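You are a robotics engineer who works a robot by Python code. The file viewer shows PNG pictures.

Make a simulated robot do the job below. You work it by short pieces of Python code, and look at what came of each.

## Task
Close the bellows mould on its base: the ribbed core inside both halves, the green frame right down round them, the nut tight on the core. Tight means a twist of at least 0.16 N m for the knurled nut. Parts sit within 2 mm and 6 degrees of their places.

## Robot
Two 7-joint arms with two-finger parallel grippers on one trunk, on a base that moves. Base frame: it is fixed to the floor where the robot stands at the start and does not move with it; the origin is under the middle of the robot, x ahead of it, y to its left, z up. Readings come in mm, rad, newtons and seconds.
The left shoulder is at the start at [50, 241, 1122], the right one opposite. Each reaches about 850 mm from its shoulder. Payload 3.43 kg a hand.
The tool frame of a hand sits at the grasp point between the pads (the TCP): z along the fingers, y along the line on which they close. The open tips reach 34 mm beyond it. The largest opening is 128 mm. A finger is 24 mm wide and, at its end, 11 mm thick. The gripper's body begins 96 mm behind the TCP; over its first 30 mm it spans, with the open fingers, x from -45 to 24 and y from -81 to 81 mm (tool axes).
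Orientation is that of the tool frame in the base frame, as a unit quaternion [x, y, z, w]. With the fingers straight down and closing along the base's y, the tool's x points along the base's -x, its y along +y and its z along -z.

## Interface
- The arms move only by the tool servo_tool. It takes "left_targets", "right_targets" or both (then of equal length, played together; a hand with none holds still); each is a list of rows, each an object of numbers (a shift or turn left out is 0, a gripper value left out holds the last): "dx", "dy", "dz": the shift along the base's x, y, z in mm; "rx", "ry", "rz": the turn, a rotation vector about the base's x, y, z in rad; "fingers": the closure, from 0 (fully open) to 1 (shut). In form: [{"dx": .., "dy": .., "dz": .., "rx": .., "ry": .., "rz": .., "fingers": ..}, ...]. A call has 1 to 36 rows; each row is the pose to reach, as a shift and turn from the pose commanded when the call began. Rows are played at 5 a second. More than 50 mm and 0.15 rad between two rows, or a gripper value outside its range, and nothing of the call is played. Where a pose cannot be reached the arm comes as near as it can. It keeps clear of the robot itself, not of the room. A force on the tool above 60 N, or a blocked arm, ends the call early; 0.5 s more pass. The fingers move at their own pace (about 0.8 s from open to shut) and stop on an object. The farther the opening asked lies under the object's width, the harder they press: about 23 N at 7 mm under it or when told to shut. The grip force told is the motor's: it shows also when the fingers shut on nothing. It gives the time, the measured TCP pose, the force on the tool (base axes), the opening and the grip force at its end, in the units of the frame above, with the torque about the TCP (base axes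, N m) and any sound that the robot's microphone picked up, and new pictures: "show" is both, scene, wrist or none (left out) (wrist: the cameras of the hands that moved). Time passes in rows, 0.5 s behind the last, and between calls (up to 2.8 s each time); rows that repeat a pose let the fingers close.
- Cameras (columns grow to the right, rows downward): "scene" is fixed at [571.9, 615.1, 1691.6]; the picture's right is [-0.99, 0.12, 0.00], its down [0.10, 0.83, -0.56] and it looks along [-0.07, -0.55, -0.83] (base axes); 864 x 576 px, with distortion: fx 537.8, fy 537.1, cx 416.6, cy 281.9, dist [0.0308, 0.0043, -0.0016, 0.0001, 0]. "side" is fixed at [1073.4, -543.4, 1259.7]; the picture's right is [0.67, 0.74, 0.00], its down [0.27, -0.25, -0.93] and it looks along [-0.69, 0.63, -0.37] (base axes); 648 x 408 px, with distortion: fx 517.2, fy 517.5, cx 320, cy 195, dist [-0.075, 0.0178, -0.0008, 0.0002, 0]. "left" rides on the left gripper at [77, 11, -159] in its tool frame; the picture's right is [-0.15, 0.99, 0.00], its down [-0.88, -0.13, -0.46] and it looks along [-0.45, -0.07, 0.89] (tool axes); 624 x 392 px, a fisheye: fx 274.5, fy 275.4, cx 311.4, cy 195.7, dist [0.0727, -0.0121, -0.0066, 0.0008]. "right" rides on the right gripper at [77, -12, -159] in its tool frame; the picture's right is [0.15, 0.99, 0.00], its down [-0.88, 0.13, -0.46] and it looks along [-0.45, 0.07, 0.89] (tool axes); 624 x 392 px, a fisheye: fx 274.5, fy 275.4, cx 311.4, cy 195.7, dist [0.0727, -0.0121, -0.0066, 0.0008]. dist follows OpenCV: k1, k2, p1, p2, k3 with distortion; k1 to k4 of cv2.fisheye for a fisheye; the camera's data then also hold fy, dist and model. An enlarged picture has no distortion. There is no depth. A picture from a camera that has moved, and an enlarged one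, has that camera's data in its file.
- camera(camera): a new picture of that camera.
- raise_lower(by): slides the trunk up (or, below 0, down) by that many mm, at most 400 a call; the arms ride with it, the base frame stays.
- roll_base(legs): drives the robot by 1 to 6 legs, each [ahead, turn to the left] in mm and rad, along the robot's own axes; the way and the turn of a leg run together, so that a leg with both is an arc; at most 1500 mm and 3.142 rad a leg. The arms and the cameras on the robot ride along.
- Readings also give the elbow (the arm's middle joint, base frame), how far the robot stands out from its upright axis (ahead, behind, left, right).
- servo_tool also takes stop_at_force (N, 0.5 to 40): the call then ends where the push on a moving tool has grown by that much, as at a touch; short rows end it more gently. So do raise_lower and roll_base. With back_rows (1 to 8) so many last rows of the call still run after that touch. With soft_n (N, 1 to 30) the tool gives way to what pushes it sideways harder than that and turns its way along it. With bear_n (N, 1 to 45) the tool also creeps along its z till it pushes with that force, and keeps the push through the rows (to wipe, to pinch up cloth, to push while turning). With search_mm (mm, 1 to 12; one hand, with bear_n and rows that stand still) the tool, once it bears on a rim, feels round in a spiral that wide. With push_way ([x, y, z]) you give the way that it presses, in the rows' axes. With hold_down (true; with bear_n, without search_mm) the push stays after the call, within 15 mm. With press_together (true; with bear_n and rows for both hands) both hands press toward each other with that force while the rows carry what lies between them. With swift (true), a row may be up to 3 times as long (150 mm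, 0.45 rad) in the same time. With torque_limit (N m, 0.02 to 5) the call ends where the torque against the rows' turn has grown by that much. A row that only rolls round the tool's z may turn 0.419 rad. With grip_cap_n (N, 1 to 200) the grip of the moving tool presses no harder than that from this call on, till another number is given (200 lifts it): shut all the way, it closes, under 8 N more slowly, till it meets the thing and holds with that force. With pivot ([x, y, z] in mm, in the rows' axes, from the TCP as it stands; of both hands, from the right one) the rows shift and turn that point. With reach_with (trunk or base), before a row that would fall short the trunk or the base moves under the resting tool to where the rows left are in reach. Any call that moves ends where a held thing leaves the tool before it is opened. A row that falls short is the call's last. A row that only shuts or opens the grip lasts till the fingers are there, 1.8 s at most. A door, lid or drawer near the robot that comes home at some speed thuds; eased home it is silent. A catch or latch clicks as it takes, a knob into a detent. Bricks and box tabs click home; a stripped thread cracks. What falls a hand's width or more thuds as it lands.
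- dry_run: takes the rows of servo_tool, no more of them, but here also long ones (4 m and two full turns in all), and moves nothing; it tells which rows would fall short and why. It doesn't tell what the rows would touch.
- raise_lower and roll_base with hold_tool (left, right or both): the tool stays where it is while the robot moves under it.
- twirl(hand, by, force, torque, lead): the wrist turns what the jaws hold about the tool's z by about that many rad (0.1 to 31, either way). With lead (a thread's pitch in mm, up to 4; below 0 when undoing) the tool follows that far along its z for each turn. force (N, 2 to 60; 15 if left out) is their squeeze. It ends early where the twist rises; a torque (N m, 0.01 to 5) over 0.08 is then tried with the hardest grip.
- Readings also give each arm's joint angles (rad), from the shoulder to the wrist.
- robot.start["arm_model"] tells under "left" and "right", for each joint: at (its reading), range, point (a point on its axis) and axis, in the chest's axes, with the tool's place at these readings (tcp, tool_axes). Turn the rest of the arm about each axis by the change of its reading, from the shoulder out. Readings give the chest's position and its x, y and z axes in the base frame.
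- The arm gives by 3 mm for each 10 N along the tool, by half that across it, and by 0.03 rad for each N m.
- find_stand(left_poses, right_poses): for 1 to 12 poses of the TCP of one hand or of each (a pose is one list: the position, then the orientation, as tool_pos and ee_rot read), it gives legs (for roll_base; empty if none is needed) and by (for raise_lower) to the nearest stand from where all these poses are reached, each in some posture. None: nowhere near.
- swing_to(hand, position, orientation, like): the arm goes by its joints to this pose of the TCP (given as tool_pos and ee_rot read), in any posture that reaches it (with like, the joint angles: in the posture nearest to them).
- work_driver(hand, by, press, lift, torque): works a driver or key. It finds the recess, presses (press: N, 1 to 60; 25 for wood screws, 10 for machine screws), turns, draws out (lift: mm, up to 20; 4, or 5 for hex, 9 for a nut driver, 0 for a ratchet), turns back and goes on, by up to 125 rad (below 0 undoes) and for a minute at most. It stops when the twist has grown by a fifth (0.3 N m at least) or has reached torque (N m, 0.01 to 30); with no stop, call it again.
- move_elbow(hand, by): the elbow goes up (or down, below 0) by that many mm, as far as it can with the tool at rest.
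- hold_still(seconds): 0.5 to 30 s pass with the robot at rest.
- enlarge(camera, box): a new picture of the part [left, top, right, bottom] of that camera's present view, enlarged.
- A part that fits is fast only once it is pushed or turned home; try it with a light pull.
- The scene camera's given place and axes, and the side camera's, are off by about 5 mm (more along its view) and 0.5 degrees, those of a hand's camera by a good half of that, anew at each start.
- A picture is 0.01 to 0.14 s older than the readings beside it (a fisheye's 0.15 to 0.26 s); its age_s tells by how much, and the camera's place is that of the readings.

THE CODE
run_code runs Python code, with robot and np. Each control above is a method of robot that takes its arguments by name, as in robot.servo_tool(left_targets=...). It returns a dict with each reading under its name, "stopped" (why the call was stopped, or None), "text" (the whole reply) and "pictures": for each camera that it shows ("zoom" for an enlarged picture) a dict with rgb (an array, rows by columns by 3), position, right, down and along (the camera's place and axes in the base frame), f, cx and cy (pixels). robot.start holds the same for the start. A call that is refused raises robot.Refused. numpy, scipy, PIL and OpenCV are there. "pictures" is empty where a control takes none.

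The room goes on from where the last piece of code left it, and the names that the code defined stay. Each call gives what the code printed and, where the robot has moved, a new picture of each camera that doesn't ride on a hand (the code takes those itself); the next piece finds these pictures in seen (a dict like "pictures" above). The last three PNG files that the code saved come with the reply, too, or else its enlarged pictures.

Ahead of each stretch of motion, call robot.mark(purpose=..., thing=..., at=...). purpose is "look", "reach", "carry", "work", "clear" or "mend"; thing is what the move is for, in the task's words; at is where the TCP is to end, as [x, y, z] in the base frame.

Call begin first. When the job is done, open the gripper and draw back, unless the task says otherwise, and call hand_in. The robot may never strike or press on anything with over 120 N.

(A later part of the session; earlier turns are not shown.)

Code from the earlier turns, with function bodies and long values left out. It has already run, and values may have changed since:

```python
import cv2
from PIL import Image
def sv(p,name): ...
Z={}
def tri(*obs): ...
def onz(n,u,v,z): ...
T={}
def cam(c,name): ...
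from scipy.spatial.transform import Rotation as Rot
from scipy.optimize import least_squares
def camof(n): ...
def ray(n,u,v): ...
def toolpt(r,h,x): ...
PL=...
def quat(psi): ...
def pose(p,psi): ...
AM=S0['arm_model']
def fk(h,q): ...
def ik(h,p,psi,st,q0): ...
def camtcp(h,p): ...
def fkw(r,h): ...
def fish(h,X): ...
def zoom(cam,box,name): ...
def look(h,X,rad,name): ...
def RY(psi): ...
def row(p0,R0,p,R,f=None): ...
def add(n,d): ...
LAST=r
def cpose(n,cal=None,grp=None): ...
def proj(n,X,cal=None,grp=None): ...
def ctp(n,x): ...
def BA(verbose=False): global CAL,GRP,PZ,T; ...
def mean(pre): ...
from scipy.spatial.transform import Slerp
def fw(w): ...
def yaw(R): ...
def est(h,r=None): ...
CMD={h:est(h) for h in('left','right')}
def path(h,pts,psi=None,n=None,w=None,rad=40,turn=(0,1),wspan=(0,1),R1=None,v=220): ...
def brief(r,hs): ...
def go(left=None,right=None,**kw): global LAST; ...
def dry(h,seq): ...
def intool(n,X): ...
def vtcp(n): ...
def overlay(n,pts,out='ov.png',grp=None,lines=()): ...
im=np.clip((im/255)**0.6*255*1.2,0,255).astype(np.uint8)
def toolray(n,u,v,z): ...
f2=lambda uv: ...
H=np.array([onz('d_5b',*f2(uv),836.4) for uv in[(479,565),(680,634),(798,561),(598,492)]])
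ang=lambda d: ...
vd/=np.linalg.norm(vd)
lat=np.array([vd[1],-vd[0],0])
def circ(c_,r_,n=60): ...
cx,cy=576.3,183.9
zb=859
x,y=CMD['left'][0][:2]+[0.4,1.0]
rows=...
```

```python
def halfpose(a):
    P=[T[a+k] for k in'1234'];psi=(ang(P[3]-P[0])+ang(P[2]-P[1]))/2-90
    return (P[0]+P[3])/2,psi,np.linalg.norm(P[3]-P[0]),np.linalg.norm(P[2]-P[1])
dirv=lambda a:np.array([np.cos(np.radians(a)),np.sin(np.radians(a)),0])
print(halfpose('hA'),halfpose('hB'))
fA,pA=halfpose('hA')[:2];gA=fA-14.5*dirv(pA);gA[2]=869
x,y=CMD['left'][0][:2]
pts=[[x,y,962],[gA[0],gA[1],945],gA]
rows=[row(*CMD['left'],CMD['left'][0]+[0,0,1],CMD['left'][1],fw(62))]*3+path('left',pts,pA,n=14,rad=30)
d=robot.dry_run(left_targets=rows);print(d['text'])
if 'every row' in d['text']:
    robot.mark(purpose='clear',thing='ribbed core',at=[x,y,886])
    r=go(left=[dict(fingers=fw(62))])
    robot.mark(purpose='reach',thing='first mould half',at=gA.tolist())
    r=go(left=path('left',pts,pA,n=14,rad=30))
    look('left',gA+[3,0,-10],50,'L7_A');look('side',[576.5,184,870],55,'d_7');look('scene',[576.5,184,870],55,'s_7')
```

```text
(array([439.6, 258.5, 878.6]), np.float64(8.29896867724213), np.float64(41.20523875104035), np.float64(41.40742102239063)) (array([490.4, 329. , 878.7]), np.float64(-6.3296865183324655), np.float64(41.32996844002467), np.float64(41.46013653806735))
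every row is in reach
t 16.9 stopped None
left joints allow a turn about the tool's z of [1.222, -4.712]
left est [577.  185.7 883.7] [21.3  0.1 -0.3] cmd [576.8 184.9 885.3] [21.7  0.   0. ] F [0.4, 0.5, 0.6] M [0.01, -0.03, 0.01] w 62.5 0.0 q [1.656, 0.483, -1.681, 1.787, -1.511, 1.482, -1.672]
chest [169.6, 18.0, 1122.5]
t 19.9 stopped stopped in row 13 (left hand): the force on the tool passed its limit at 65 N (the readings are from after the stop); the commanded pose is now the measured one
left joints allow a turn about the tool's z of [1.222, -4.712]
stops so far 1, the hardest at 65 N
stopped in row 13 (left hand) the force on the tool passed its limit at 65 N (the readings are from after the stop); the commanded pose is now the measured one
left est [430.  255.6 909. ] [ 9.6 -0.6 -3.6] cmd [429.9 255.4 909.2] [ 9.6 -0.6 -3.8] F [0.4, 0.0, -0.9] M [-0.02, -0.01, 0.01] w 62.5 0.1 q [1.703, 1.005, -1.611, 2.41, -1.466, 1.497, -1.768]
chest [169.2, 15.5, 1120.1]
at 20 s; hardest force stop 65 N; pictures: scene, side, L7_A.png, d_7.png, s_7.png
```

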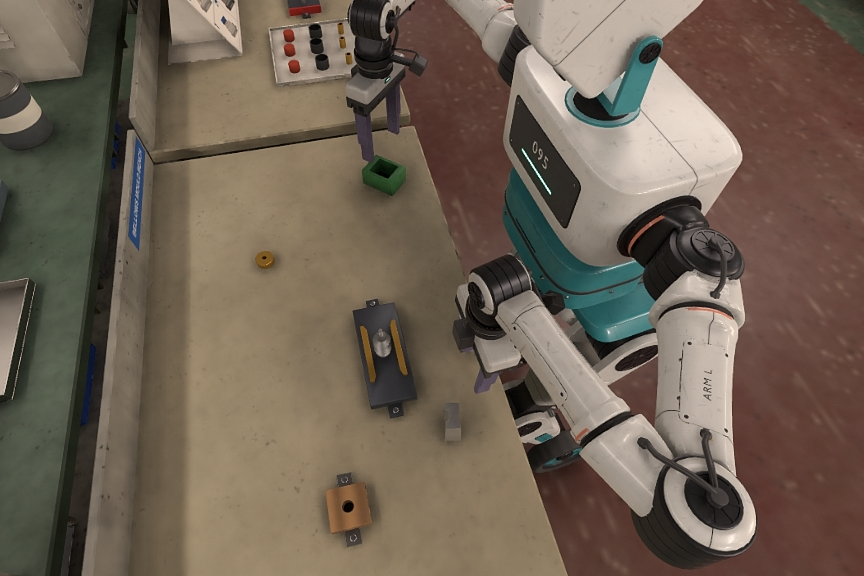

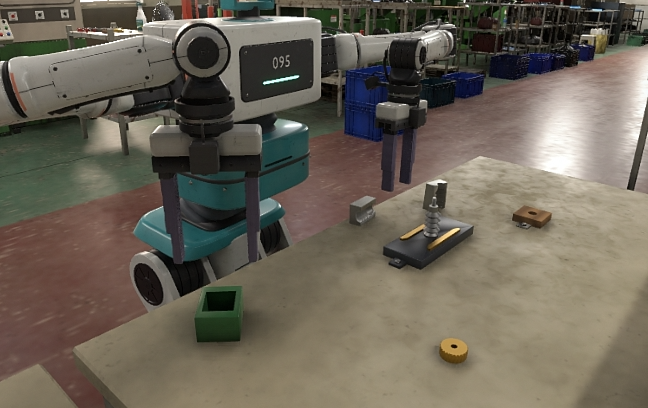

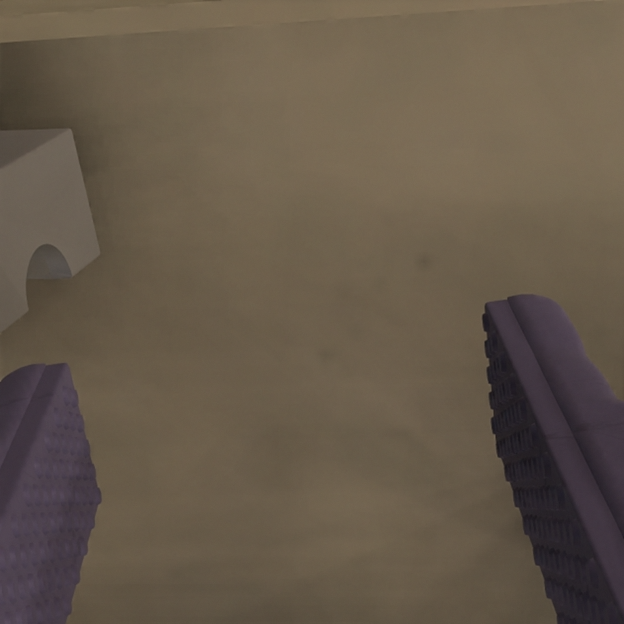

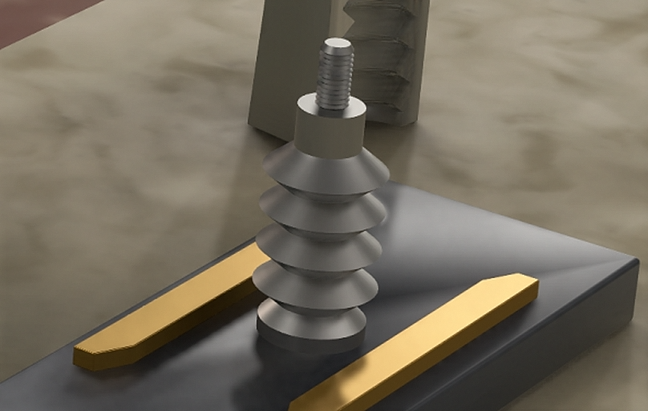

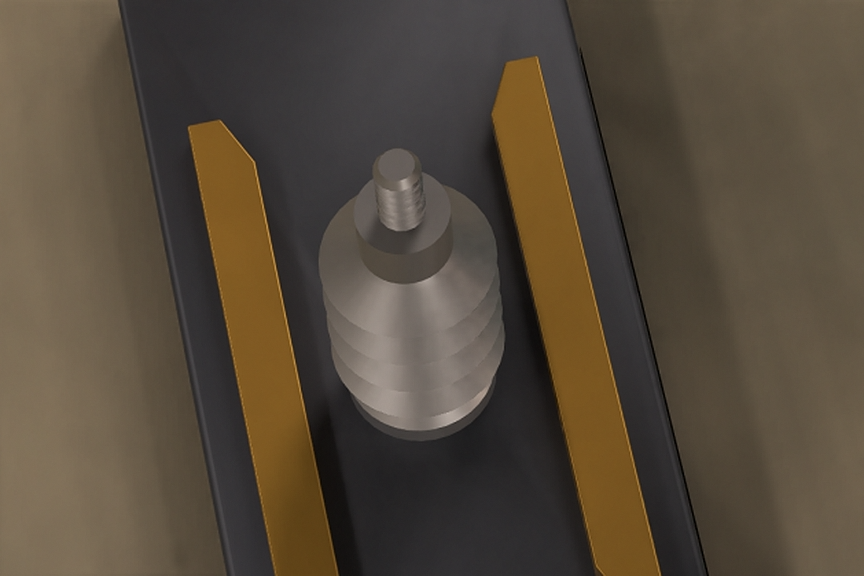

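```python
print(r['text'])
look('side',[425,185,840],55,'d_8');look('left',[425,185,840],65,'L7_B');cam('left','L7')
```

```text
t: 19.9
left_tool_pos: [430.3, 255.4, 909.6]
left_ee_rot: [-0.083, 0.996, -0.032, 0.008]
left_contact_force: [0.4, 0.0, -0.9]
left_torque: [-0.02, -0.01, 0.01]
left_grip_width: 62.5
left_grasp_force: 0.1
left_joint angles: [1.703, 1.005, -1.611, 2.41, -1.466, 1.497, -1.768]
left_elbow: [299.3, 543.4, 1142.1]
right_tool_pos: [536.2, -241.1, 958.7]
right_ee_rot: [0.326, 0.945, -0.001, -0.001]
right_contact_force: [-0.7, -0.7, -0.6]
right_torque: [0.01, -0.01, -0.02]
right_grip_width: 85.4
right_grasp_force: 0.2
right_joint angles: [1.873, 1.426, -1.593, 2.314, -1.347, 1.745, -1.374]
right_elbow: [388.4, -494.8, 1139.0]
left joints allow a turn about the tool's z of: [1.222, -4.712]
trunk travel left (down, up): [-295.0, 106.0]
robot x, y, heading: [170.0, 17.3, 0.198]
stands out: [373.0, 280.0, 551.0, 608.0]
chest position: [169.2, 15.5, 1120.1]
chest axes: [[0.9803, 0.1976, 0.0001], [-0.1976, 0.9803, 0.0003], [0.0, -0.0003, 1.0]]
stops so far: 1, the hardest at 65 N
stopped in row 13 (left hand): the force on the tool passed its limit at 65 N (the readings are from after the stop); the commanded pose is now the measured one
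L7 {'position': array([ 348.9,  263.2, 1066.3]), 'right': array([-0. ,  1. , -0.1]), 'down': array([0.9, 0. , 0.5]), 'along': array([ 0.5, -0. , -0.9]), 'f': 274.5, 'cx': 311.4, 'cy': 195.7, 'fy': 275.4, 'dist': array([ 0.1, -0. , -0. ,  0. ]), 'model': 'fisheye', 'age_s': 0.23}
at 20 s; pictures: d_8.png, L7_B.png, L7.png
```

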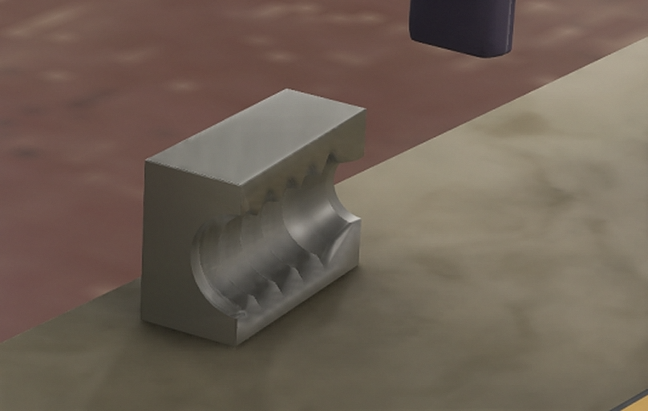

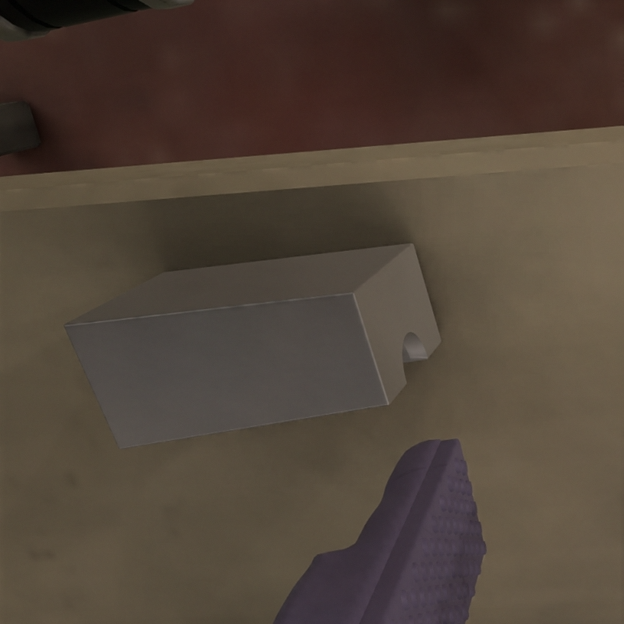

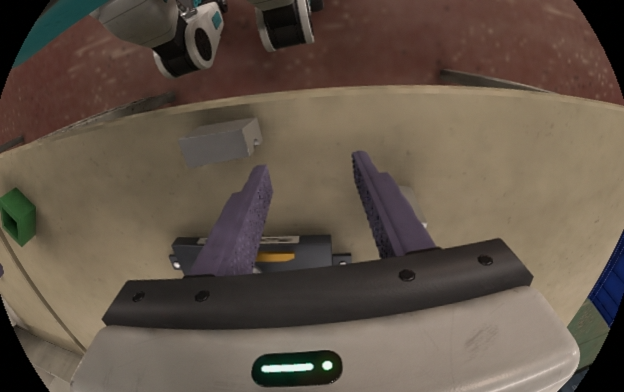

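```python
fB,pB=halfpose('hB')[:2];gB=fB-14.5*dirv(pB);gB[2]=870
robot.mark(purpose='reach',thing='standing mould half',at=gB.tolist())
r=go(left=path('left',[[432,258,942],[gB[0],gB[1],940]],pB,n=8,rad=16,w=70,wspan=(.3,1)))
look('left',gB+[3,0,-15],50,'L8_B');look('left',[425,185,840],60,'L8_A');look('left',[576.5,184,850],110,'L8_base')
```

```text
t 22.2 stopped None
left joints allow a turn about the tool's z of [0.524, -5.236]
stops so far 1, the hardest at 65 N
left est [476.6 331.  941.4] [-6.2 -0.3  0.9] cmd [476.  330.6 940. ] [-6.3  0.   0. ] F [0.3, 0.4, -0.1] M [0.01, 0.01, -0.02] w 70.3 0.0 q [1.761, 1.077, -1.592, 2.189, -1.426, 1.646, -2.334]
chest [170.3, 16.5, 1122.6]
at 22 s; pictures: scene, side, L8_B.png, L8_A.png, L8_base.png
```

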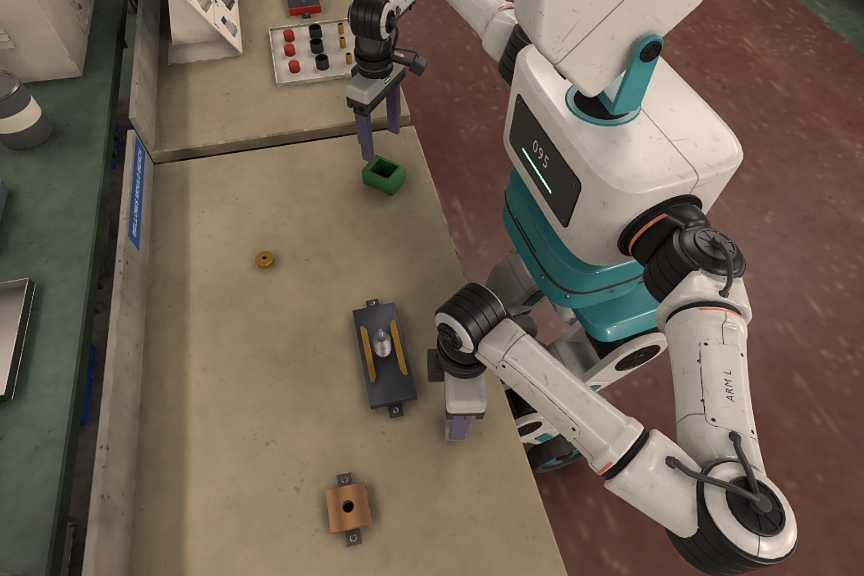

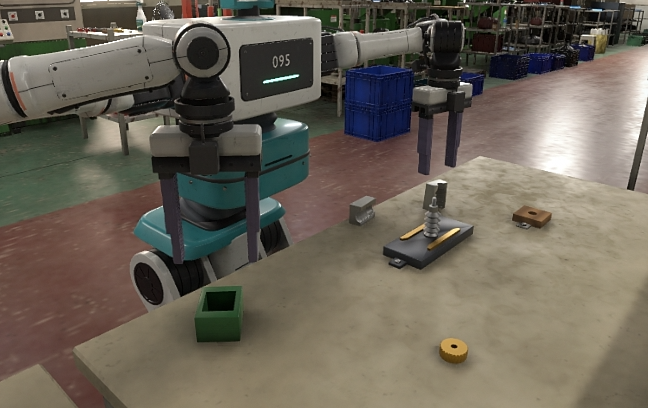

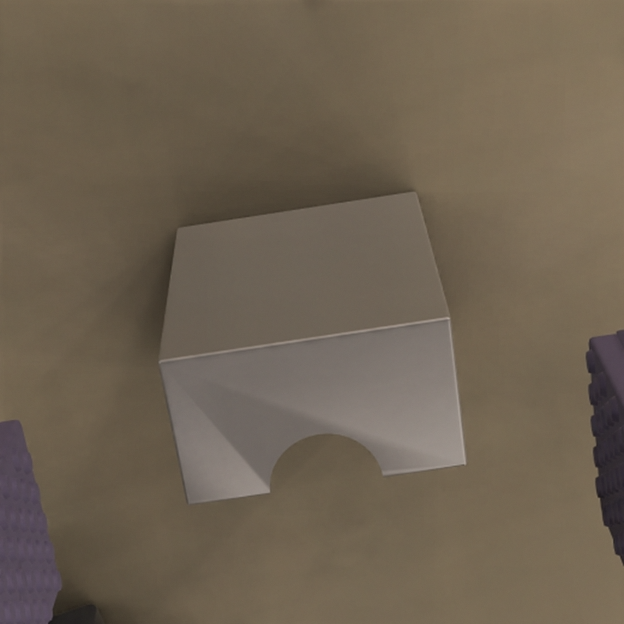

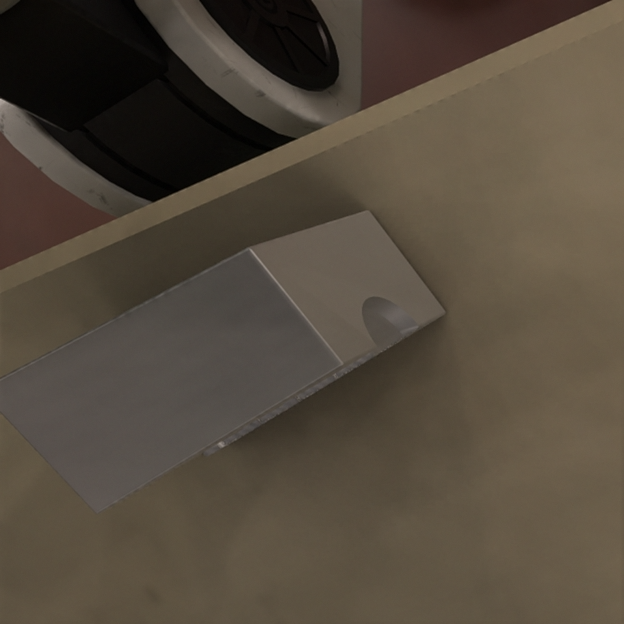

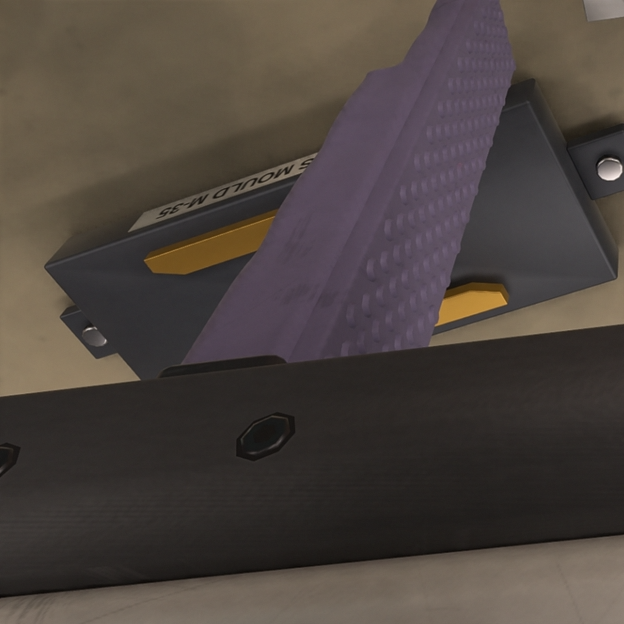

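```python
add('L8_B',{'hB1':(189,503),'hB2':(160,361),'hB3':(450,318),'hB4':(465.5,464),'hBb2':(178,228),'hBb3':(416,192)})
add('L8_base',{'bolt':(93.5,338),'bolt2':(609.5,170),'base -y -x':(44,267),'base +y -x':(527,100),'base +y +x':(617,279),'rail -x -y':(143,261),'rail +x +y':(508,303)})
add('L8_A',{'A_tbu':(250,249),'A_tfu':(343,365),'A_tbd':(369,210),'A_tfd':(447,314),'A_bfu':(97,513)})
add('L7_B',{'A_tbu':(354,293),'A_tfu':(388,404),'A_tbd':(413,244),'A_tfd':(440,342),'A_bfu':(121,448),'A_bbu':(66,325),'A_bbd':(165,272)})
add('d_8',{'A_tbu':(288,89),'A_tfu':(367,109),'A_tfd':(359,265),'A_bfu':(241,186),'A_bbu':(145,160),'A_bbd':(141,319)})
add('d_7',{'stud':(337.5,42.5)});add('s_7',{'stud':(396.5,164.5)})
PL['table']+=['A_tbd','A_tfd','A_bbd'];PL['Aup']=['A_tbu','A_tfu','A_bfu','A_bbu']
BA()
for k in T:
    if k.startswith('A_') or k=='stud':print(k,T[k])
print(halfpose('hB'),vtcp('L8_B')[0],yaw(vtcp('L8_B')[1]),mean('hole'),mean('rail'))
```

```text
cost 117.8682592471614 348 {'scene': array([ 1.3, -0.9,  0.9, -0.3,  3.7,  9.1]), 'side': array([ 0.2,  3.4, -1.7,  1.6, -1.8, -7. ]), 'left': array([-1. , -1.4,  1.2,  1.9,  0.7,  2.1]), 'right': array([ 1.8, -0.9, -0.6,  2.1,  0.7,  1. ])} {'L0': array([ 0.5,  0.2,  0.1, -0.1,  0.9,  0.1]), 'L1': array([ 0. ,  0.1, -0.5, -1. ,  0.6,  0.8]), 'L2': array([-0.2, -1.3,  0.1,  1.6, -1.1,  1.2]), 'L3': array([ 1. ,  0.7,  0.2, -1. ,  1. , -0.3]), 'L5': array([-0.5,  1.1, -2.5, -1. , -1. ,  0.4]), 'L7': array([-0.8, -0.6, -0.2,  1.1, -9. , -4.2]), 'L8': array([-0.3, -0.6,  0.8,  1.1,  0.6, -0.5]), 'R0': array([ 0.1,  0.1, -0. , -0.3,  0.3,  0.4]), 'R1': array([-0. , -0.2, -0.1,  0.6, -0.6, -0. ]), 'R3': array([ 0.2, -0. , -0.1,  0. ,  0.7, -0.4])} {'base': 836.7, 'rail': 842.0, 'htop': 879.0, 'table': 819.3, 'ftop': 858.9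, 'blk': 834.9, 'bolt': 828.1, 'kb': 825.1, 'Aup': 860.8}
 bad hole +y-x s_base2 [2.5 0.3]
 bad hole +y-x R0_base [2.5 1. ]
 bad blk3 s_core [-2.8 -0.2]
 bad hAb1 d_halves [ 3.4 -0.6]
 bad A_tbd L7_B [-3.5 -0.1]
 bad A_bfu L7_B [0.3 3.2]
[('d_lf', [-1.1, -0.2]), ('d_rf', [-2.3, -0.8]), ('s_rf', [0.2, 0.2]), ('L0_f', [1.5, -0.1]), ('L0_f', [-0.2, 0.1]), ('R0_f', [0.4, -0.2]), ('R0_f', [-1.1, 0.2]), ('d_2', [0.3, -1.5])]
A_tbu [401.4 196.3 861. ]
A_tfu [423.4 201.1 861. ]
A_tbd [401.1 196.8 819.5]
A_tfd [423.4 201.5 819.3]
A_bfu [436.1 143.4 860.7]
A_bbu [409.7 138.  860.7]
A_bbd [409.2 139.  818.8]
stud [576.8 184.1 912.8]
(array([490.7, 329. , 879. ]), np.float64(-6.38831874172142), np.float64(41.25182316570349), np.float64(41.44890598090534)) [476.2 330.6 941. ] [-6.2 -0.3  1. ] [576.4 184.  836.8] [576.5 184.  842. ]
at 22 s; pictures: none, as the robot has not moved
```

```python
CMD['left']=vtcp('L8_B')
fB,pB=halfpose('hB')[:2];gB=fB-14.5*dirv(pB);gB[2]=870
r=go(left=path('left',[gB],pB,n=7,turn=(0,.5)))
if not r['stopped'] and np.linalg.norm(est('left')[0]-gB)<2.5:
    r=go(left=[dict(fingers=1.0)])
look('left',gB+[3,0,-15],50,'L9_B');look('side',gB+[3,0,-20],50,'d_9')
```

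```text
t 23.9 stopped None
left joints allow a turn about the tool's z of [0.524, -5.236]
stops so far 1, the hardest at 65 N
left est [476.4 330.8 870.6] [-6.8  0.2  0.1] cmd [476.3 330.6 870. ] [-6.4  0.  -0. ] F [-0.5, -0.4, 1.2] M [-0.01, -0.02, 0.01] w 70.3 0.1 q [1.602, 1.084, -1.669, 2.194, -1.599, 1.51, -2.349]
chest [170.3, 16.6, 1122.6]
t 25.1 stopped None
left joints allow a turn about the tool's z of [0.524, -5.236]
stops so far 1, the hardest at 65 N
left est [476.3 331.1 870.7] [-6.7  0.2  0.1] cmd [476.3 330.6 870. ] [-6.4  0.  -0. ] F [-0.1, 0.1, -0.1] M [-0.02, 0.0, -0.02] w 42.1 22.8 q [1.602, 1.086, -1.669, 2.194, -1.599, 1.51, -2.349]
chest [170.3, 16.6, 1122.6]
at 25 s; pictures: scene, side, L9_B.png, d_9.png
```

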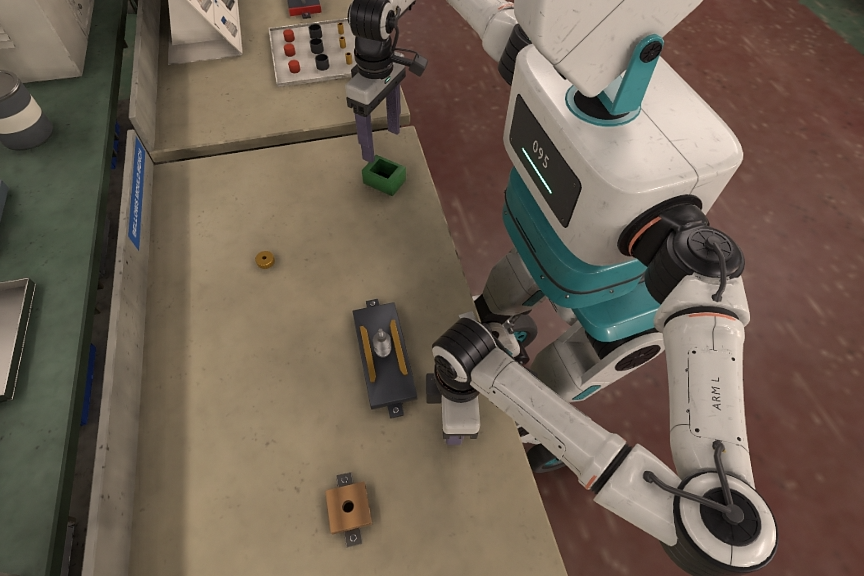

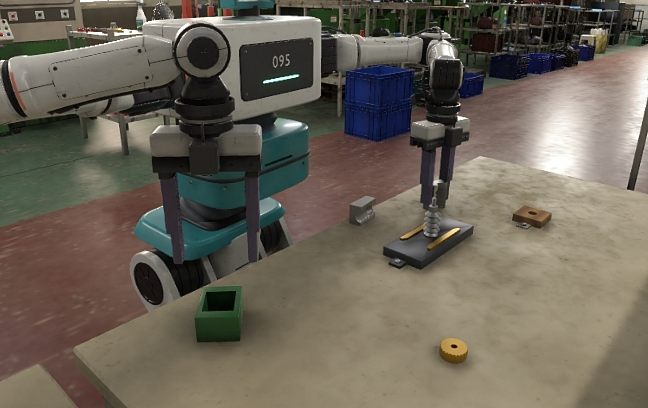

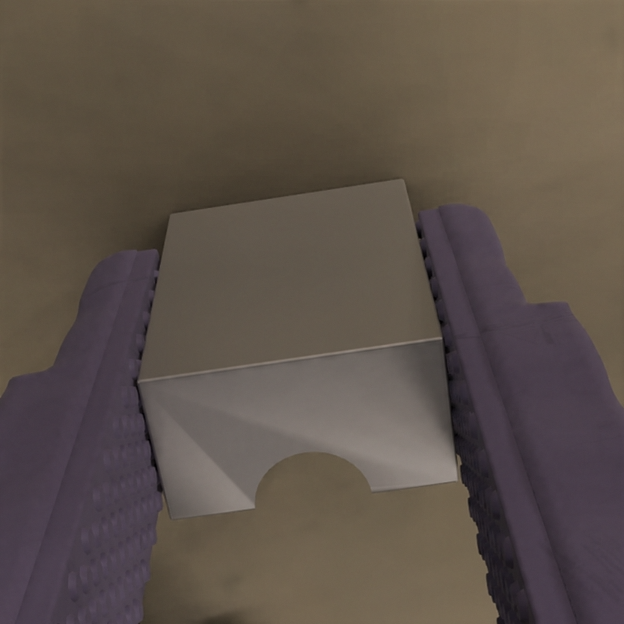

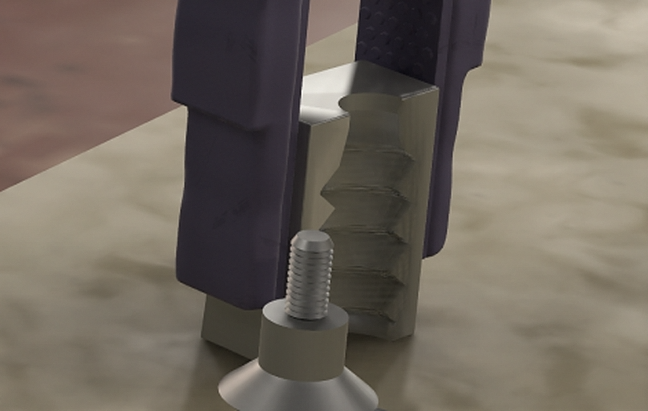

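```python
c0=np.array([576.5,184.0,0]);AX=np.mean([ang(T['rail -x +y']-T['rail -x -y']),ang(T['rail +x +y']-T['rail +x -y']),ang(T['bolt2']-T['bolt'])]);e=dirv(AX);print(AX)
at=lambda s,z,l=0:c0+s*e+l*dirv(AX-90)+[0,0,z]
robot.mark(purpose='carry',thing='standing mould half',at=at(-66.5,887.5).tolist())
r=go(left=path('left',[[gB[0],gB[1],922],[497,130,922],at(-66.5,915),at(-66.5,901)],AX,n=20,rad=45,turn=(.08,.97)))
look('left',at(-40,850),75,'L10_B');look('side',at(-40,860),60,'d_10');look('scene',at(-40,860),60,'s_10')
```

```text
95.6021771975851
t 29.5 stopped None
left joints allow a turn about the tool's z of [2.618, -3.316]
stops so far 1, the hardest at 65 N
left est [583.3 119.1 900.7] [95.2  0.2 -0.4] cmd [583.  117.8 901. ] [95.6  0.   0. ] F [-0.6, 1.0, -1.1] M [0.03, 0.01, -0.02] w 42.1 23.3 q [1.695, 0.286, -1.674, 1.688, -1.466, 1.487, -0.288]
chest [170.4, 16.6, 1122.8]
at 29 s; pictures: scene, side, L10_B.png, d_10.png, s_10.png
```

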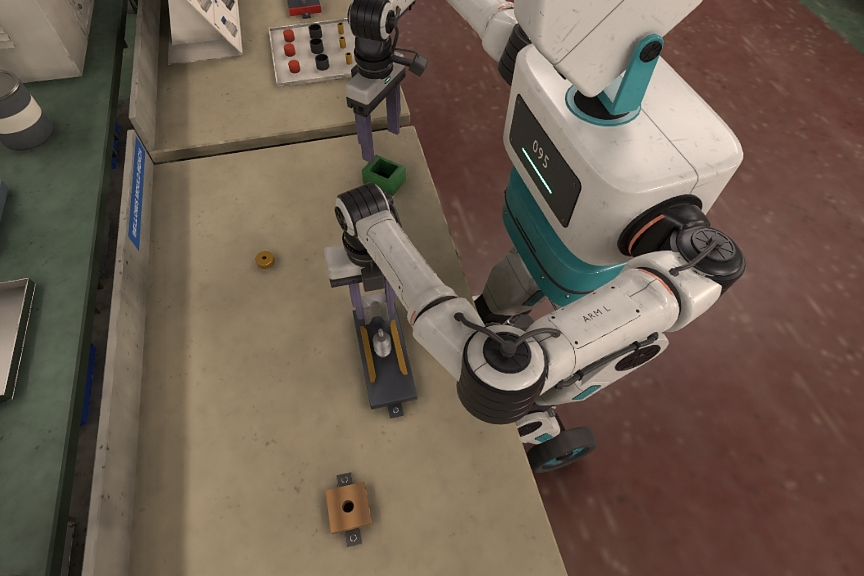

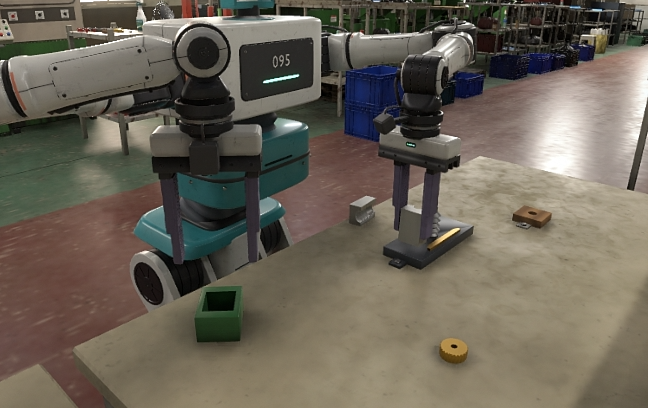

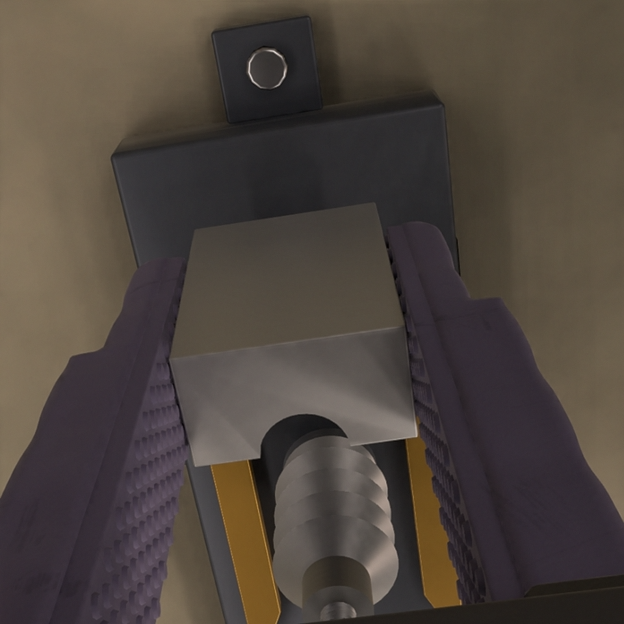

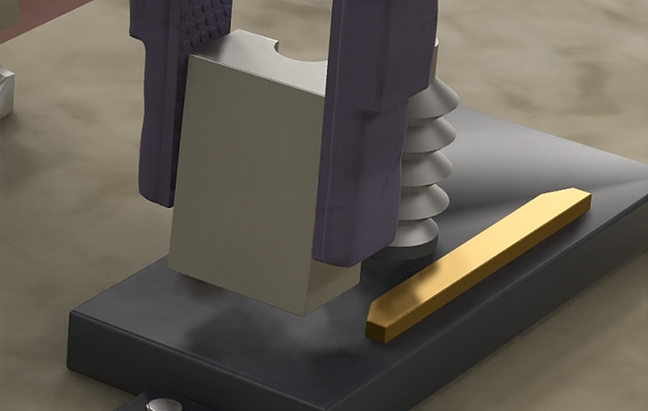

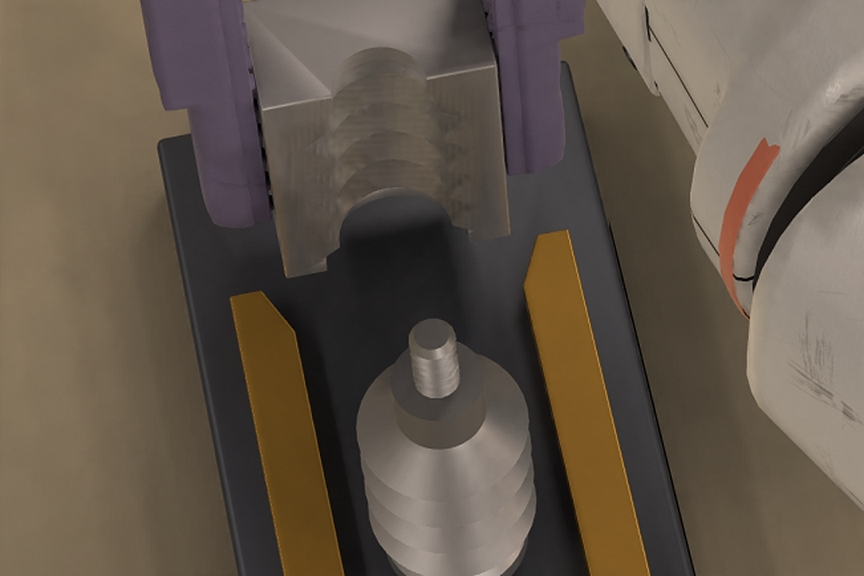

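```python
add('L10_B',{'bolt':(267,68),'base near(-y) +x':(111,157),'base -y -x':(444,103)})
BA()
c0=(mean('rail')+mean('hole'))/2*[1,1,0];print(c0)
HW=20.7
# half model: x out of the cavity face, y to its left, z up; origin at the middle of the face's bottom edge
HM={'tf-':(0,-HW,59.7),'tf+':(0,HW,59.7),'tb-':(-22.3,-HW,59.7),'tb+':(-22.3,HW,59.7),'bf-':(0,-HW,0),'bf+':(0,HW,0),'bb-':(-26.4,-HW,0),'bb+':(-26.4,HW,0)}
def fitpose(M,obs,p0,R0):
    def f(x):
        R=Rot.from_rotvec(x[3:]*1e-2)*R0
        return np.concatenate([proj(n,x[:3]+R.apply(M[k]))-uv for n,d in obs.items() for k,uv in d.items()])
    s=least_squares(f,np.r_[p0,0,0,0],loss='soft_l1');print('res',s.fun.round(1))
    return s.x[:3],Rot.from_rotvec(s.x[3:]*1e-2)*R0
def inbase(p): return np.array([(p-c0)@e,(p-c0)@dirv(AX-90),p[2]-PZ['base']])
p,R=fitpose(HM,{'L10_B':{'tf-':(195.5,466),'tf+':(416,437),'tb-':(171,359),'tb+':(404,326),'bb-':(195,229),'bb+':(376,203)},
'd_10':{'tb+':(189,54),'tf+':(239,30),'bb+':(168,266),'bb-':(303,316),'bf-':(360,281)},
's_10':{'tf-':(262,109),'tf+':(496,65),'bf-':(286,278),'bf+':(510,235)}},at(-52,850),Rot.from_euler('z',AX,degrees=True))
print(inbase(p),R.as_euler('ZYX',degrees=True),vtcp('L10_B')[0],inbase(vtcp('L10_B')[0]),inbase(T['stud']))
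```

```text
cost 118.51842482076421 354 {'scene': array([ 1.4, -0.9,  0.7, -0.4,  3.5,  9.2]), 'side': array([ 0.3,  3.5, -2. ,  1.5, -1.8, -7.1]), 'left': array([-0.9, -1.5,  1.3,  1.6,  0.7,  2.2]), 'right': array([ 1.8, -0.9, -0.5,  1.9,  0.7,  0.9])} {'L0': array([ 0.5,  0.2,  0.1, -0.1,  0.8,  0.1]), 'L1': array([-0. ,  0.1, -0.5, -1. ,  0.6,  0.8]), 'L10': array([ 0.2,  0.1,  0. , -0.2,  0.3,  0.2]), 'L2': array([-0.2, -1.2,  0. ,  1.6, -1.2,  1.1]), 'L3': array([ 0.9,  0.8,  0.2, -1. ,  0.9, -0.3]), 'L5': array([-0.7,  1.1, -2.5, -1.1, -1.2,  0.4]), 'L7': array([-0.8, -0.6, -0.2,  1.1, -9.1, -4.3]), 'L8': array([-0.3, -0.6,  0.8,  1.1,  0.6, -0.5]), 'R0': array([ 0.1,  0.1, -0.1, -0.2,  0.3,  0.4]), 'R1': array([-0. , -0.1, -0.1,  0.6, -0.6, -0.1]), 'R3': array([ 0.2,  0. , -0.1, -0.1,  0.7, -0.4])} {'base': 836.5, 'rail': 841.8, 'htop': 878.8, 'table': 819.1, 'ftop': 858.7, 'blk': 834.7, 'bolt': 827.8, 'kb': 824.9, 'Aup': 860.6}
 bad base -y -x R1_base [2.5 0.5]
 bad hole +y-x s_base2 [2.6 0.3]
 bad hole +y-x R0_base [2.5 1. ]
 bad blk3 s_core [-2.8 -0.2]
 bad hAb1 d_halves [ 3.4 -0.6]
 bad A_tbd L7_B [-3.5 -0.1]
 bad A_bfu L7_B [0.3 3.2]
[('d_lf', [-1.2, -0.3]), ('d_rf', [-2.3, -0.9]), ('s_rf', [0.3, 0.1]), ('L0_f', [1.4, -0.2]), ('L0_f', [-0.3, 0.1]), ('R0_f', [0.4, -0.2]), ('R0_f', [-1.1, 0.2]), ('d_2', [0.1, -1.7])]
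[576.7 184.    0. ]
res [ 0.3 -0.8  1.6 -1.2 -0.3 -0.2  1.6 -0.1  1.2 -0.2 -0.8 -0.9  2.3 -2.   0.8 -2.3  1.   0.3  1.1 -0.5 -0.4  0.2 -0.5  0.2 -0.6  0.2  1.4  0.  -0.9  0.4]
[-51.5   0.5  13.6] [95.4 -0.  -0.3] [582.8 118.7 901.2] [-65.6  -0.2  64.6] [ 0.1  0.3 76.1]
at 29 s; pictures: none, as the robot has not moved
```

```python
p0,R0=CMD['left'];lat=dirv(AX-90)
R1=Rot.from_euler('z',0.2,degrees=True)*R0
robot.mark(purpose='carry',thing='standing mould half',at=(p0+52*e-[0,0,13.5]).tolist())
rows=[row(p0,R0,p0+s*e-0.4*lat-[0,0,d],R1) for s,d in[(0,4),(0,8.5),(1.5,12),(5,13.4)]+[(s,13.5) for s in(10,15,20,25,30,35,40,44.5,48,50.5,52,52.6)]]
r=go(left=rows,stop_at_force=9)
look('left',at(-10,860),65,'L11_B');look('side',at(-10,865),55,'d_11');look('scene',at(-10,860),55,'s_11')
```

```text
t 32.9 stopped None
left joints allow a turn about the tool's z of [2.618, -3.316]
stops so far 1, the hardest at 65 N
left est [578.4 170.7 888.6] [95.7  0.1 -0. ] cmd [577.5 170.1 887.5] [95.8  0.   0. ] F [0.5, -1.7, 2.7] M [-0.05, -0.06, -0.01] w 42.1 23.3 q [1.693, 0.436, -1.714, 1.768, -1.478, 1.459, -0.354]
chest [170.1, 16.5, 1122.6]
at 33 s; pictures: scene, side, L11_B.png, d_11.png, s_11.png
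```

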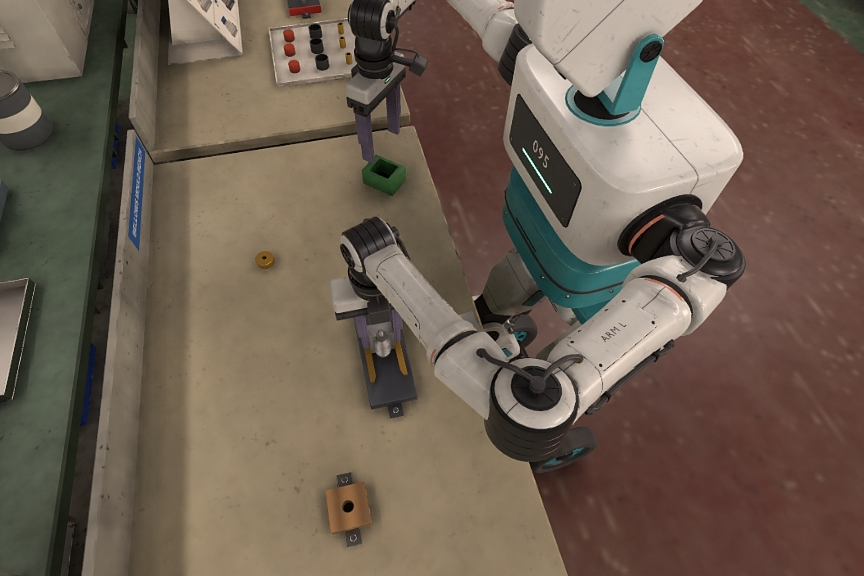

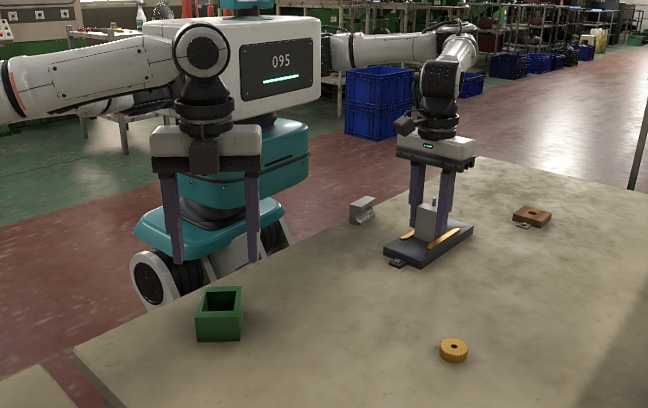

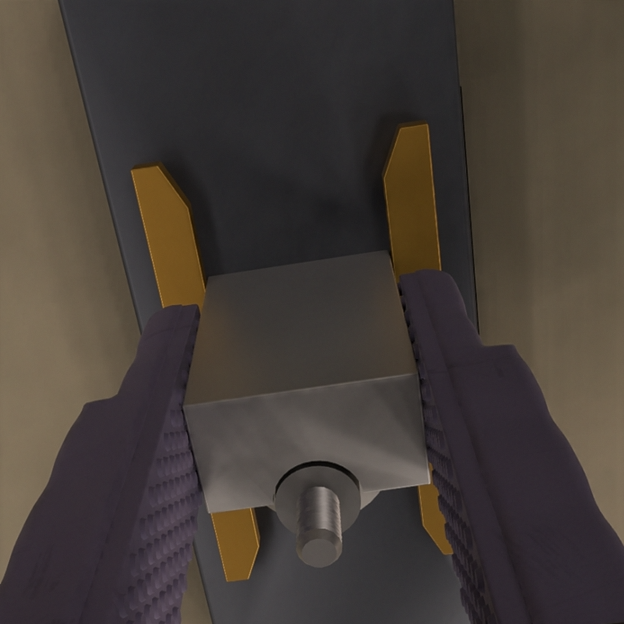

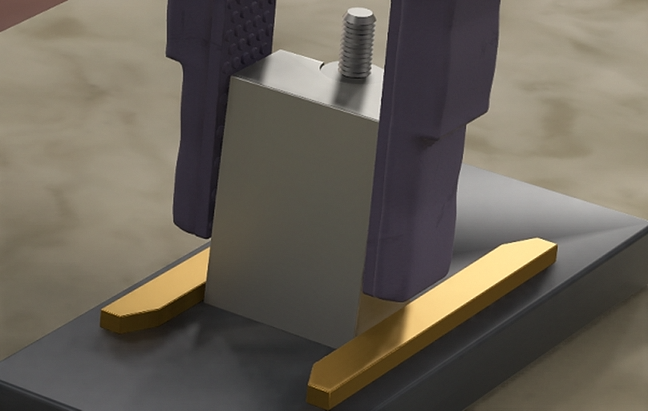

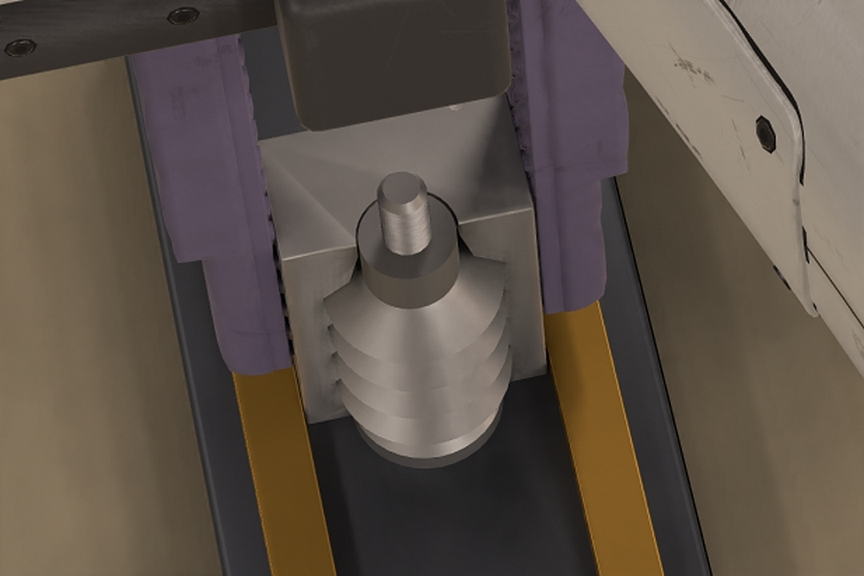

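```python
p,R=fitpose(HM,{'d_11':{'tb+':(231,77),'tf+':(280,50),'bb+':(205,301)},'s_11':{'tf-':(281,259),'tf+':(533,208),'tb-':(260,142),'bf-':(307,424),'bf+':(547,375)}},at(0,836),Rot.from_euler('z',AX,degrees=True))
print('B',inbase(p),R.as_euler('ZYX',degrees=True))
yA=np.mean([ang(T['A_tfu']-T['A_bfu'])-90,ang(T['A_tfu']-T['A_tbu']),ang(T['A_tbu']-T['A_bbu'])-90+3.9]);print(yA)
RA=Rot.from_matrix(np.array([dirv(yA),[0,0,-1],dirv(yA+90)]).T)
oA=np.mean([T[a]-RA.apply(HM[b]) for a,b in[('A_tfu','tf-'),('A_tbu','tb-'),('A_bfu','bf-'),('A_tfd','tf+'),('A_tbd','tb+'),('A_bbu','bb-')]],0);print(oA)
def graspA(a,u0=24,clear=3.5):
    a=np.radians(a);z=np.array([0,np.cos(a),-np.sin(a)]);x=np.array([0,-np.sin(a),-np.cos(a)])
    Rt=Rot.from_euler('y',2.0,degrees=True)*Rot.from_matrix(np.array([x,np.cross(z,x),z]).T)
    tip=np.array([-12.4,HW-clear-10.5*np.sin(a),u0]);return tip-34*Rt.apply([0,0,1]),Rt
def ik2(h,p,R,q0,st=(170,16.5,0.198,1122.6)):
    Rb=Rot.from_euler('z',st[2]).as_matrix();c=np.array([st[0],st[1],st[3]])
    pl=Rb.T@(np.array(p)-c);Rl=Rb.T@R.as_matrix()
    rg=np.array(AM[h]['range']);lo,hi=rg[:,0]+.04,rg[:,1]-.04
    def f(q):
        t,R,_=fk(h,q);return np.r_[t-pl,300*Rot.from_matrix(R@Rl.T).as_rotvec(),2*(q-q0)]
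    s=least_squares(f,np.clip(q0,lo+1e-3,hi-1e-3),bounds=(lo,hi));P=fk(h,s.x)[2]
    return s.x,np.linalg.norm(s.fun[:6]),Rb@P[3]+c,Rb@P[5]+c
RP_=Rot.from_euler('z',AX+180,degrees=True)
for a in(45,55):
    pt,Rt=graspA(a);q=np.array(LAST['left_joint angles']);print(a)
    S=[(CMD['left'][0]+[0,0,75],CMD['left'][1]),(oA+RA.apply(pt)+[0,0,65],RA*Rt),(oA+RA.apply(pt),RA*Rt),(oA+RA.apply(pt)+[0,0,60],RA*Rt),(at(57,870)+RP_.apply(pt),RP_*Rt),(at(57,836.5)+RP_.apply(pt),RP_*Rt)]
    for i,(p,R) in enumerate(S):
        sub=[(p,R)] if i!=4 else [(S[3][0]*(1-t)+p*t,Slerp([0,1],Rot.concatenate([S[3][1],R]))(t)) for t in(.25,.5,.75,1)]
        for p,R in sub:
            q,er,el,wr=ik2('left',p,R,q);print(' ',p.round(),q.round(2).tolist(),round(er,1),el.round(),wr.round())
    print(robot.dry_run(left_targets=[row(*CMD['left'],p,R) for p,R in S])['text'])
```

```text
res [-0.2 -1.5  0.  -0.4 -0.9  1.8  1.1 -0.1 -0.4  0.4 -1.7 -0.5  1.3  0.2 -1.4  0.4]
B [0.2 0.3 0.7] [95.6 -0.1 -0.1]
12.213731406109964
[436.  143.1 839.9]
45
  [577. 170. 962.] [1.81, 0.44, -1.62, 1.74, -1.35, 1.58, -0.37] 0.0 [ 425.  429. 1191.] [ 577.  170. 1198.]
  [415. 188. 919.] [1.56, 1.39, -1.73, 2.47, -1.21, 0.81, -0.72] 3.2 [ 186.  573. 1119.] [ 389.  353. 1085.]
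  [415. 188. 854.] [1.41, 1.35, -1.85, 2.42, -1.39, 0.66, -0.78] 0.0 [ 197.  572. 1103.] [ 385.  352. 1021.]
  [415. 188. 914.] [1.54, 1.39, -1.74, 2.47, -1.23, 0.8, -0.73] 2.5 [ 186.  573. 1117.] [ 388.  353. 1080.]
  [450. 203. 915.] [1.69, 1.17, -1.7, 2.43, -1.44, 1.04, -0.8] 0.0 [ 252.  562. 1137.] [ 416.  311. 1122.]
  [485. 219. 916.] [1.79, 0.99, -1.74, 2.43, -1.68, 1.21, -0.95] 0.0 [ 303.  542. 1160.] [ 421.  266. 1138.]
  [520. 235. 917.] [1.84, 0.85, -1.84, 2.47, -2.01, 1.33, -1.13] 0.1 [ 335.  521. 1176.] [ 408.  234. 1124.]
  [556. 251. 918.] [1.89, 0.76, -2.06, 2.47, -2.43, 1.36, -1.36] 12.1 [ 356.  505. 1187.] [ 404.  226. 1086.]
  [556. 251. 885.] [1.8, 0.74, -2.14, 2.47, -2.59, 1.36, -1.29] 5.1 [ 364.  503. 1167.] [ 396.  227. 1051.]
every row is in reach
55
  [577. 170. 962.] [1.81, 0.44, -1.62, 1.74, -1.35, 1.58, -0.37] 0.0 [ 425.  429. 1191.] [ 577.  170. 1198.]
  [414. 191. 916.] [1.49, 1.48, -1.8, 2.43, -0.98, 0.7, -1.09] 0.1 [ 156.  573. 1114.] [ 380.  382. 1051.]
  [414. 191. 851.] [1.34, 1.41, -1.9, 2.34, -1.02, 0.56, -1.26] 0.0 [ 177.  573. 1100.] [380. 382. 986.]
  [414. 191. 911.] [1.47, 1.48, -1.8, 2.43, -0.99, 0.69, -1.1] 0.0 [ 158.  573. 1113.] [ 380.  382. 1046.]
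  [450. 206. 914.] [1.64, 1.26, -1.74, 2.35, -1.24, 0.94, -1.09] 0.0 [ 226.  569. 1128.] [ 429.  348. 1101.]
  [486. 221. 916.] [1.77, 1.06, -1.74, 2.32, -1.47, 1.13, -1.2] 0.0 [ 284.  551. 1153.] [ 448.  300. 1136.]
  [523. 236. 919.] [1.85, 0.9, -1.8, 2.35, -1.76, 1.26, -1.36] 0.0 [ 323.  529. 1175.] [ 443.  255. 1140.]
  [559. 251. 922.] [1.88, 0.8, -1.93, 2.41, -2.15, 1.34, -1.54] 0.0 [ 345.  512. 1186.] [ 425.  231. 1115.]
  [559. 251. 888.] [1.8, 0.79, -1.98, 2.4, -2.28, 1.32, -1.49] 0.0 [ 354.  510. 1167.] [ 425.  231. 1082.]
every row is in reach
at 33 s; pictures: scene, side
```

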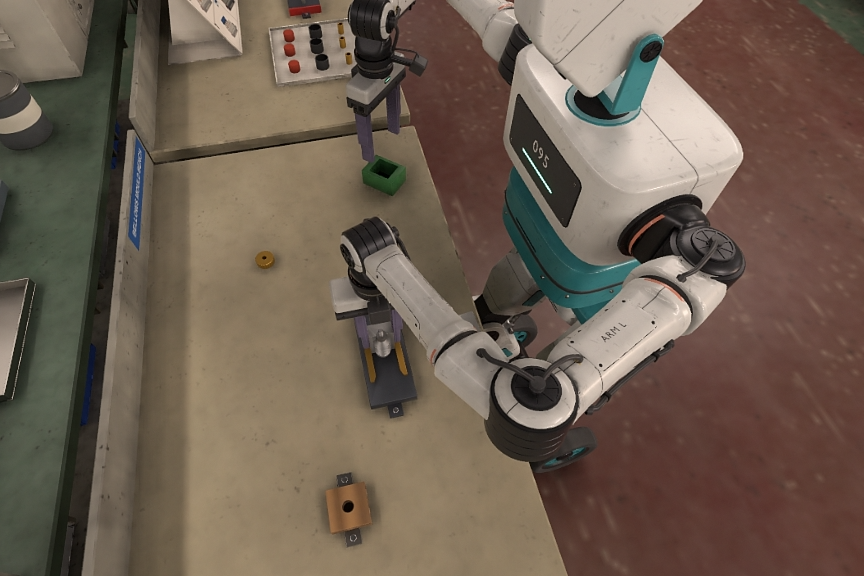

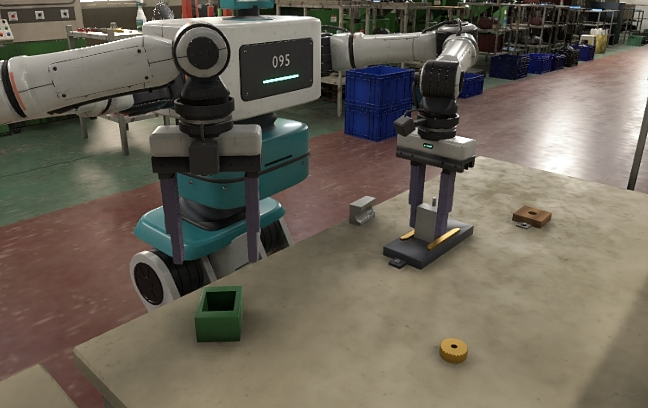

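```python
pt,Rt=graspA(55,21,2.0);gA=oA+RA.apply(pt);RgA=RA*Rt;print(gA)
p0=CMD['left'][0]
robot.mark(purpose='clear',thing='standing mould half',at=p0.tolist())
r=go(left=[dict(fingers=fw(64))])
robot.mark(purpose='mend',thing='fallen mould half',at=gA.tolist())
r=go(left=path('left',[p0-12*e+[0,0,92],gA+[10,0,100],gA+[0,0,60]],R1=RgA,n=17,rad=28,turn=(.25,.95)))
look('left',oA+RA.apply([-12,0,30]),65,'L12_A');look('side',oA+RA.apply([-12,0,30])+[0,0,20],65,'d_12')
```

```text
[414.5 188.4 849.3]
t 33.9 stopped None
left joints allow a turn about the tool's z of [2.618, -3.316]
stops so far 1, the hardest at 65 N
left est [578.3 171.  887.1] [95.7  0.1  0.1] cmd [577.5 170.1 887.5] [95.8  0.   0. ] F [-0.8, -0.3, -1.0] M [0.0, -0.01, 0.0] w 63.9 0.0 q [1.691, 0.436, -1.714, 1.768, -1.48, 1.459, -0.353]
chest [170.3, 16.6, 1122.6]
t 37.6 stopped None
left joints allow a turn about the tool's z of [1.92, -4.014]
stops so far 1, the hardest at 65 N
left est [415.3 189.2 910.1] [100.1  55.2  -0.2] cmd [414.5 188.4 909.3] [100.2  55.   -0. ] F [1.4, 0.1, -0.8] M [0.01, -0.05, -0.01] w 63.9 0.1 q [1.215, 1.47, -1.548, 2.424, -1.023, 0.693, -1.075]
chest [170.3, 16.6, 1122.6]
at 38 s; pictures: scene, side, L12_A.png, d_12.png
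```

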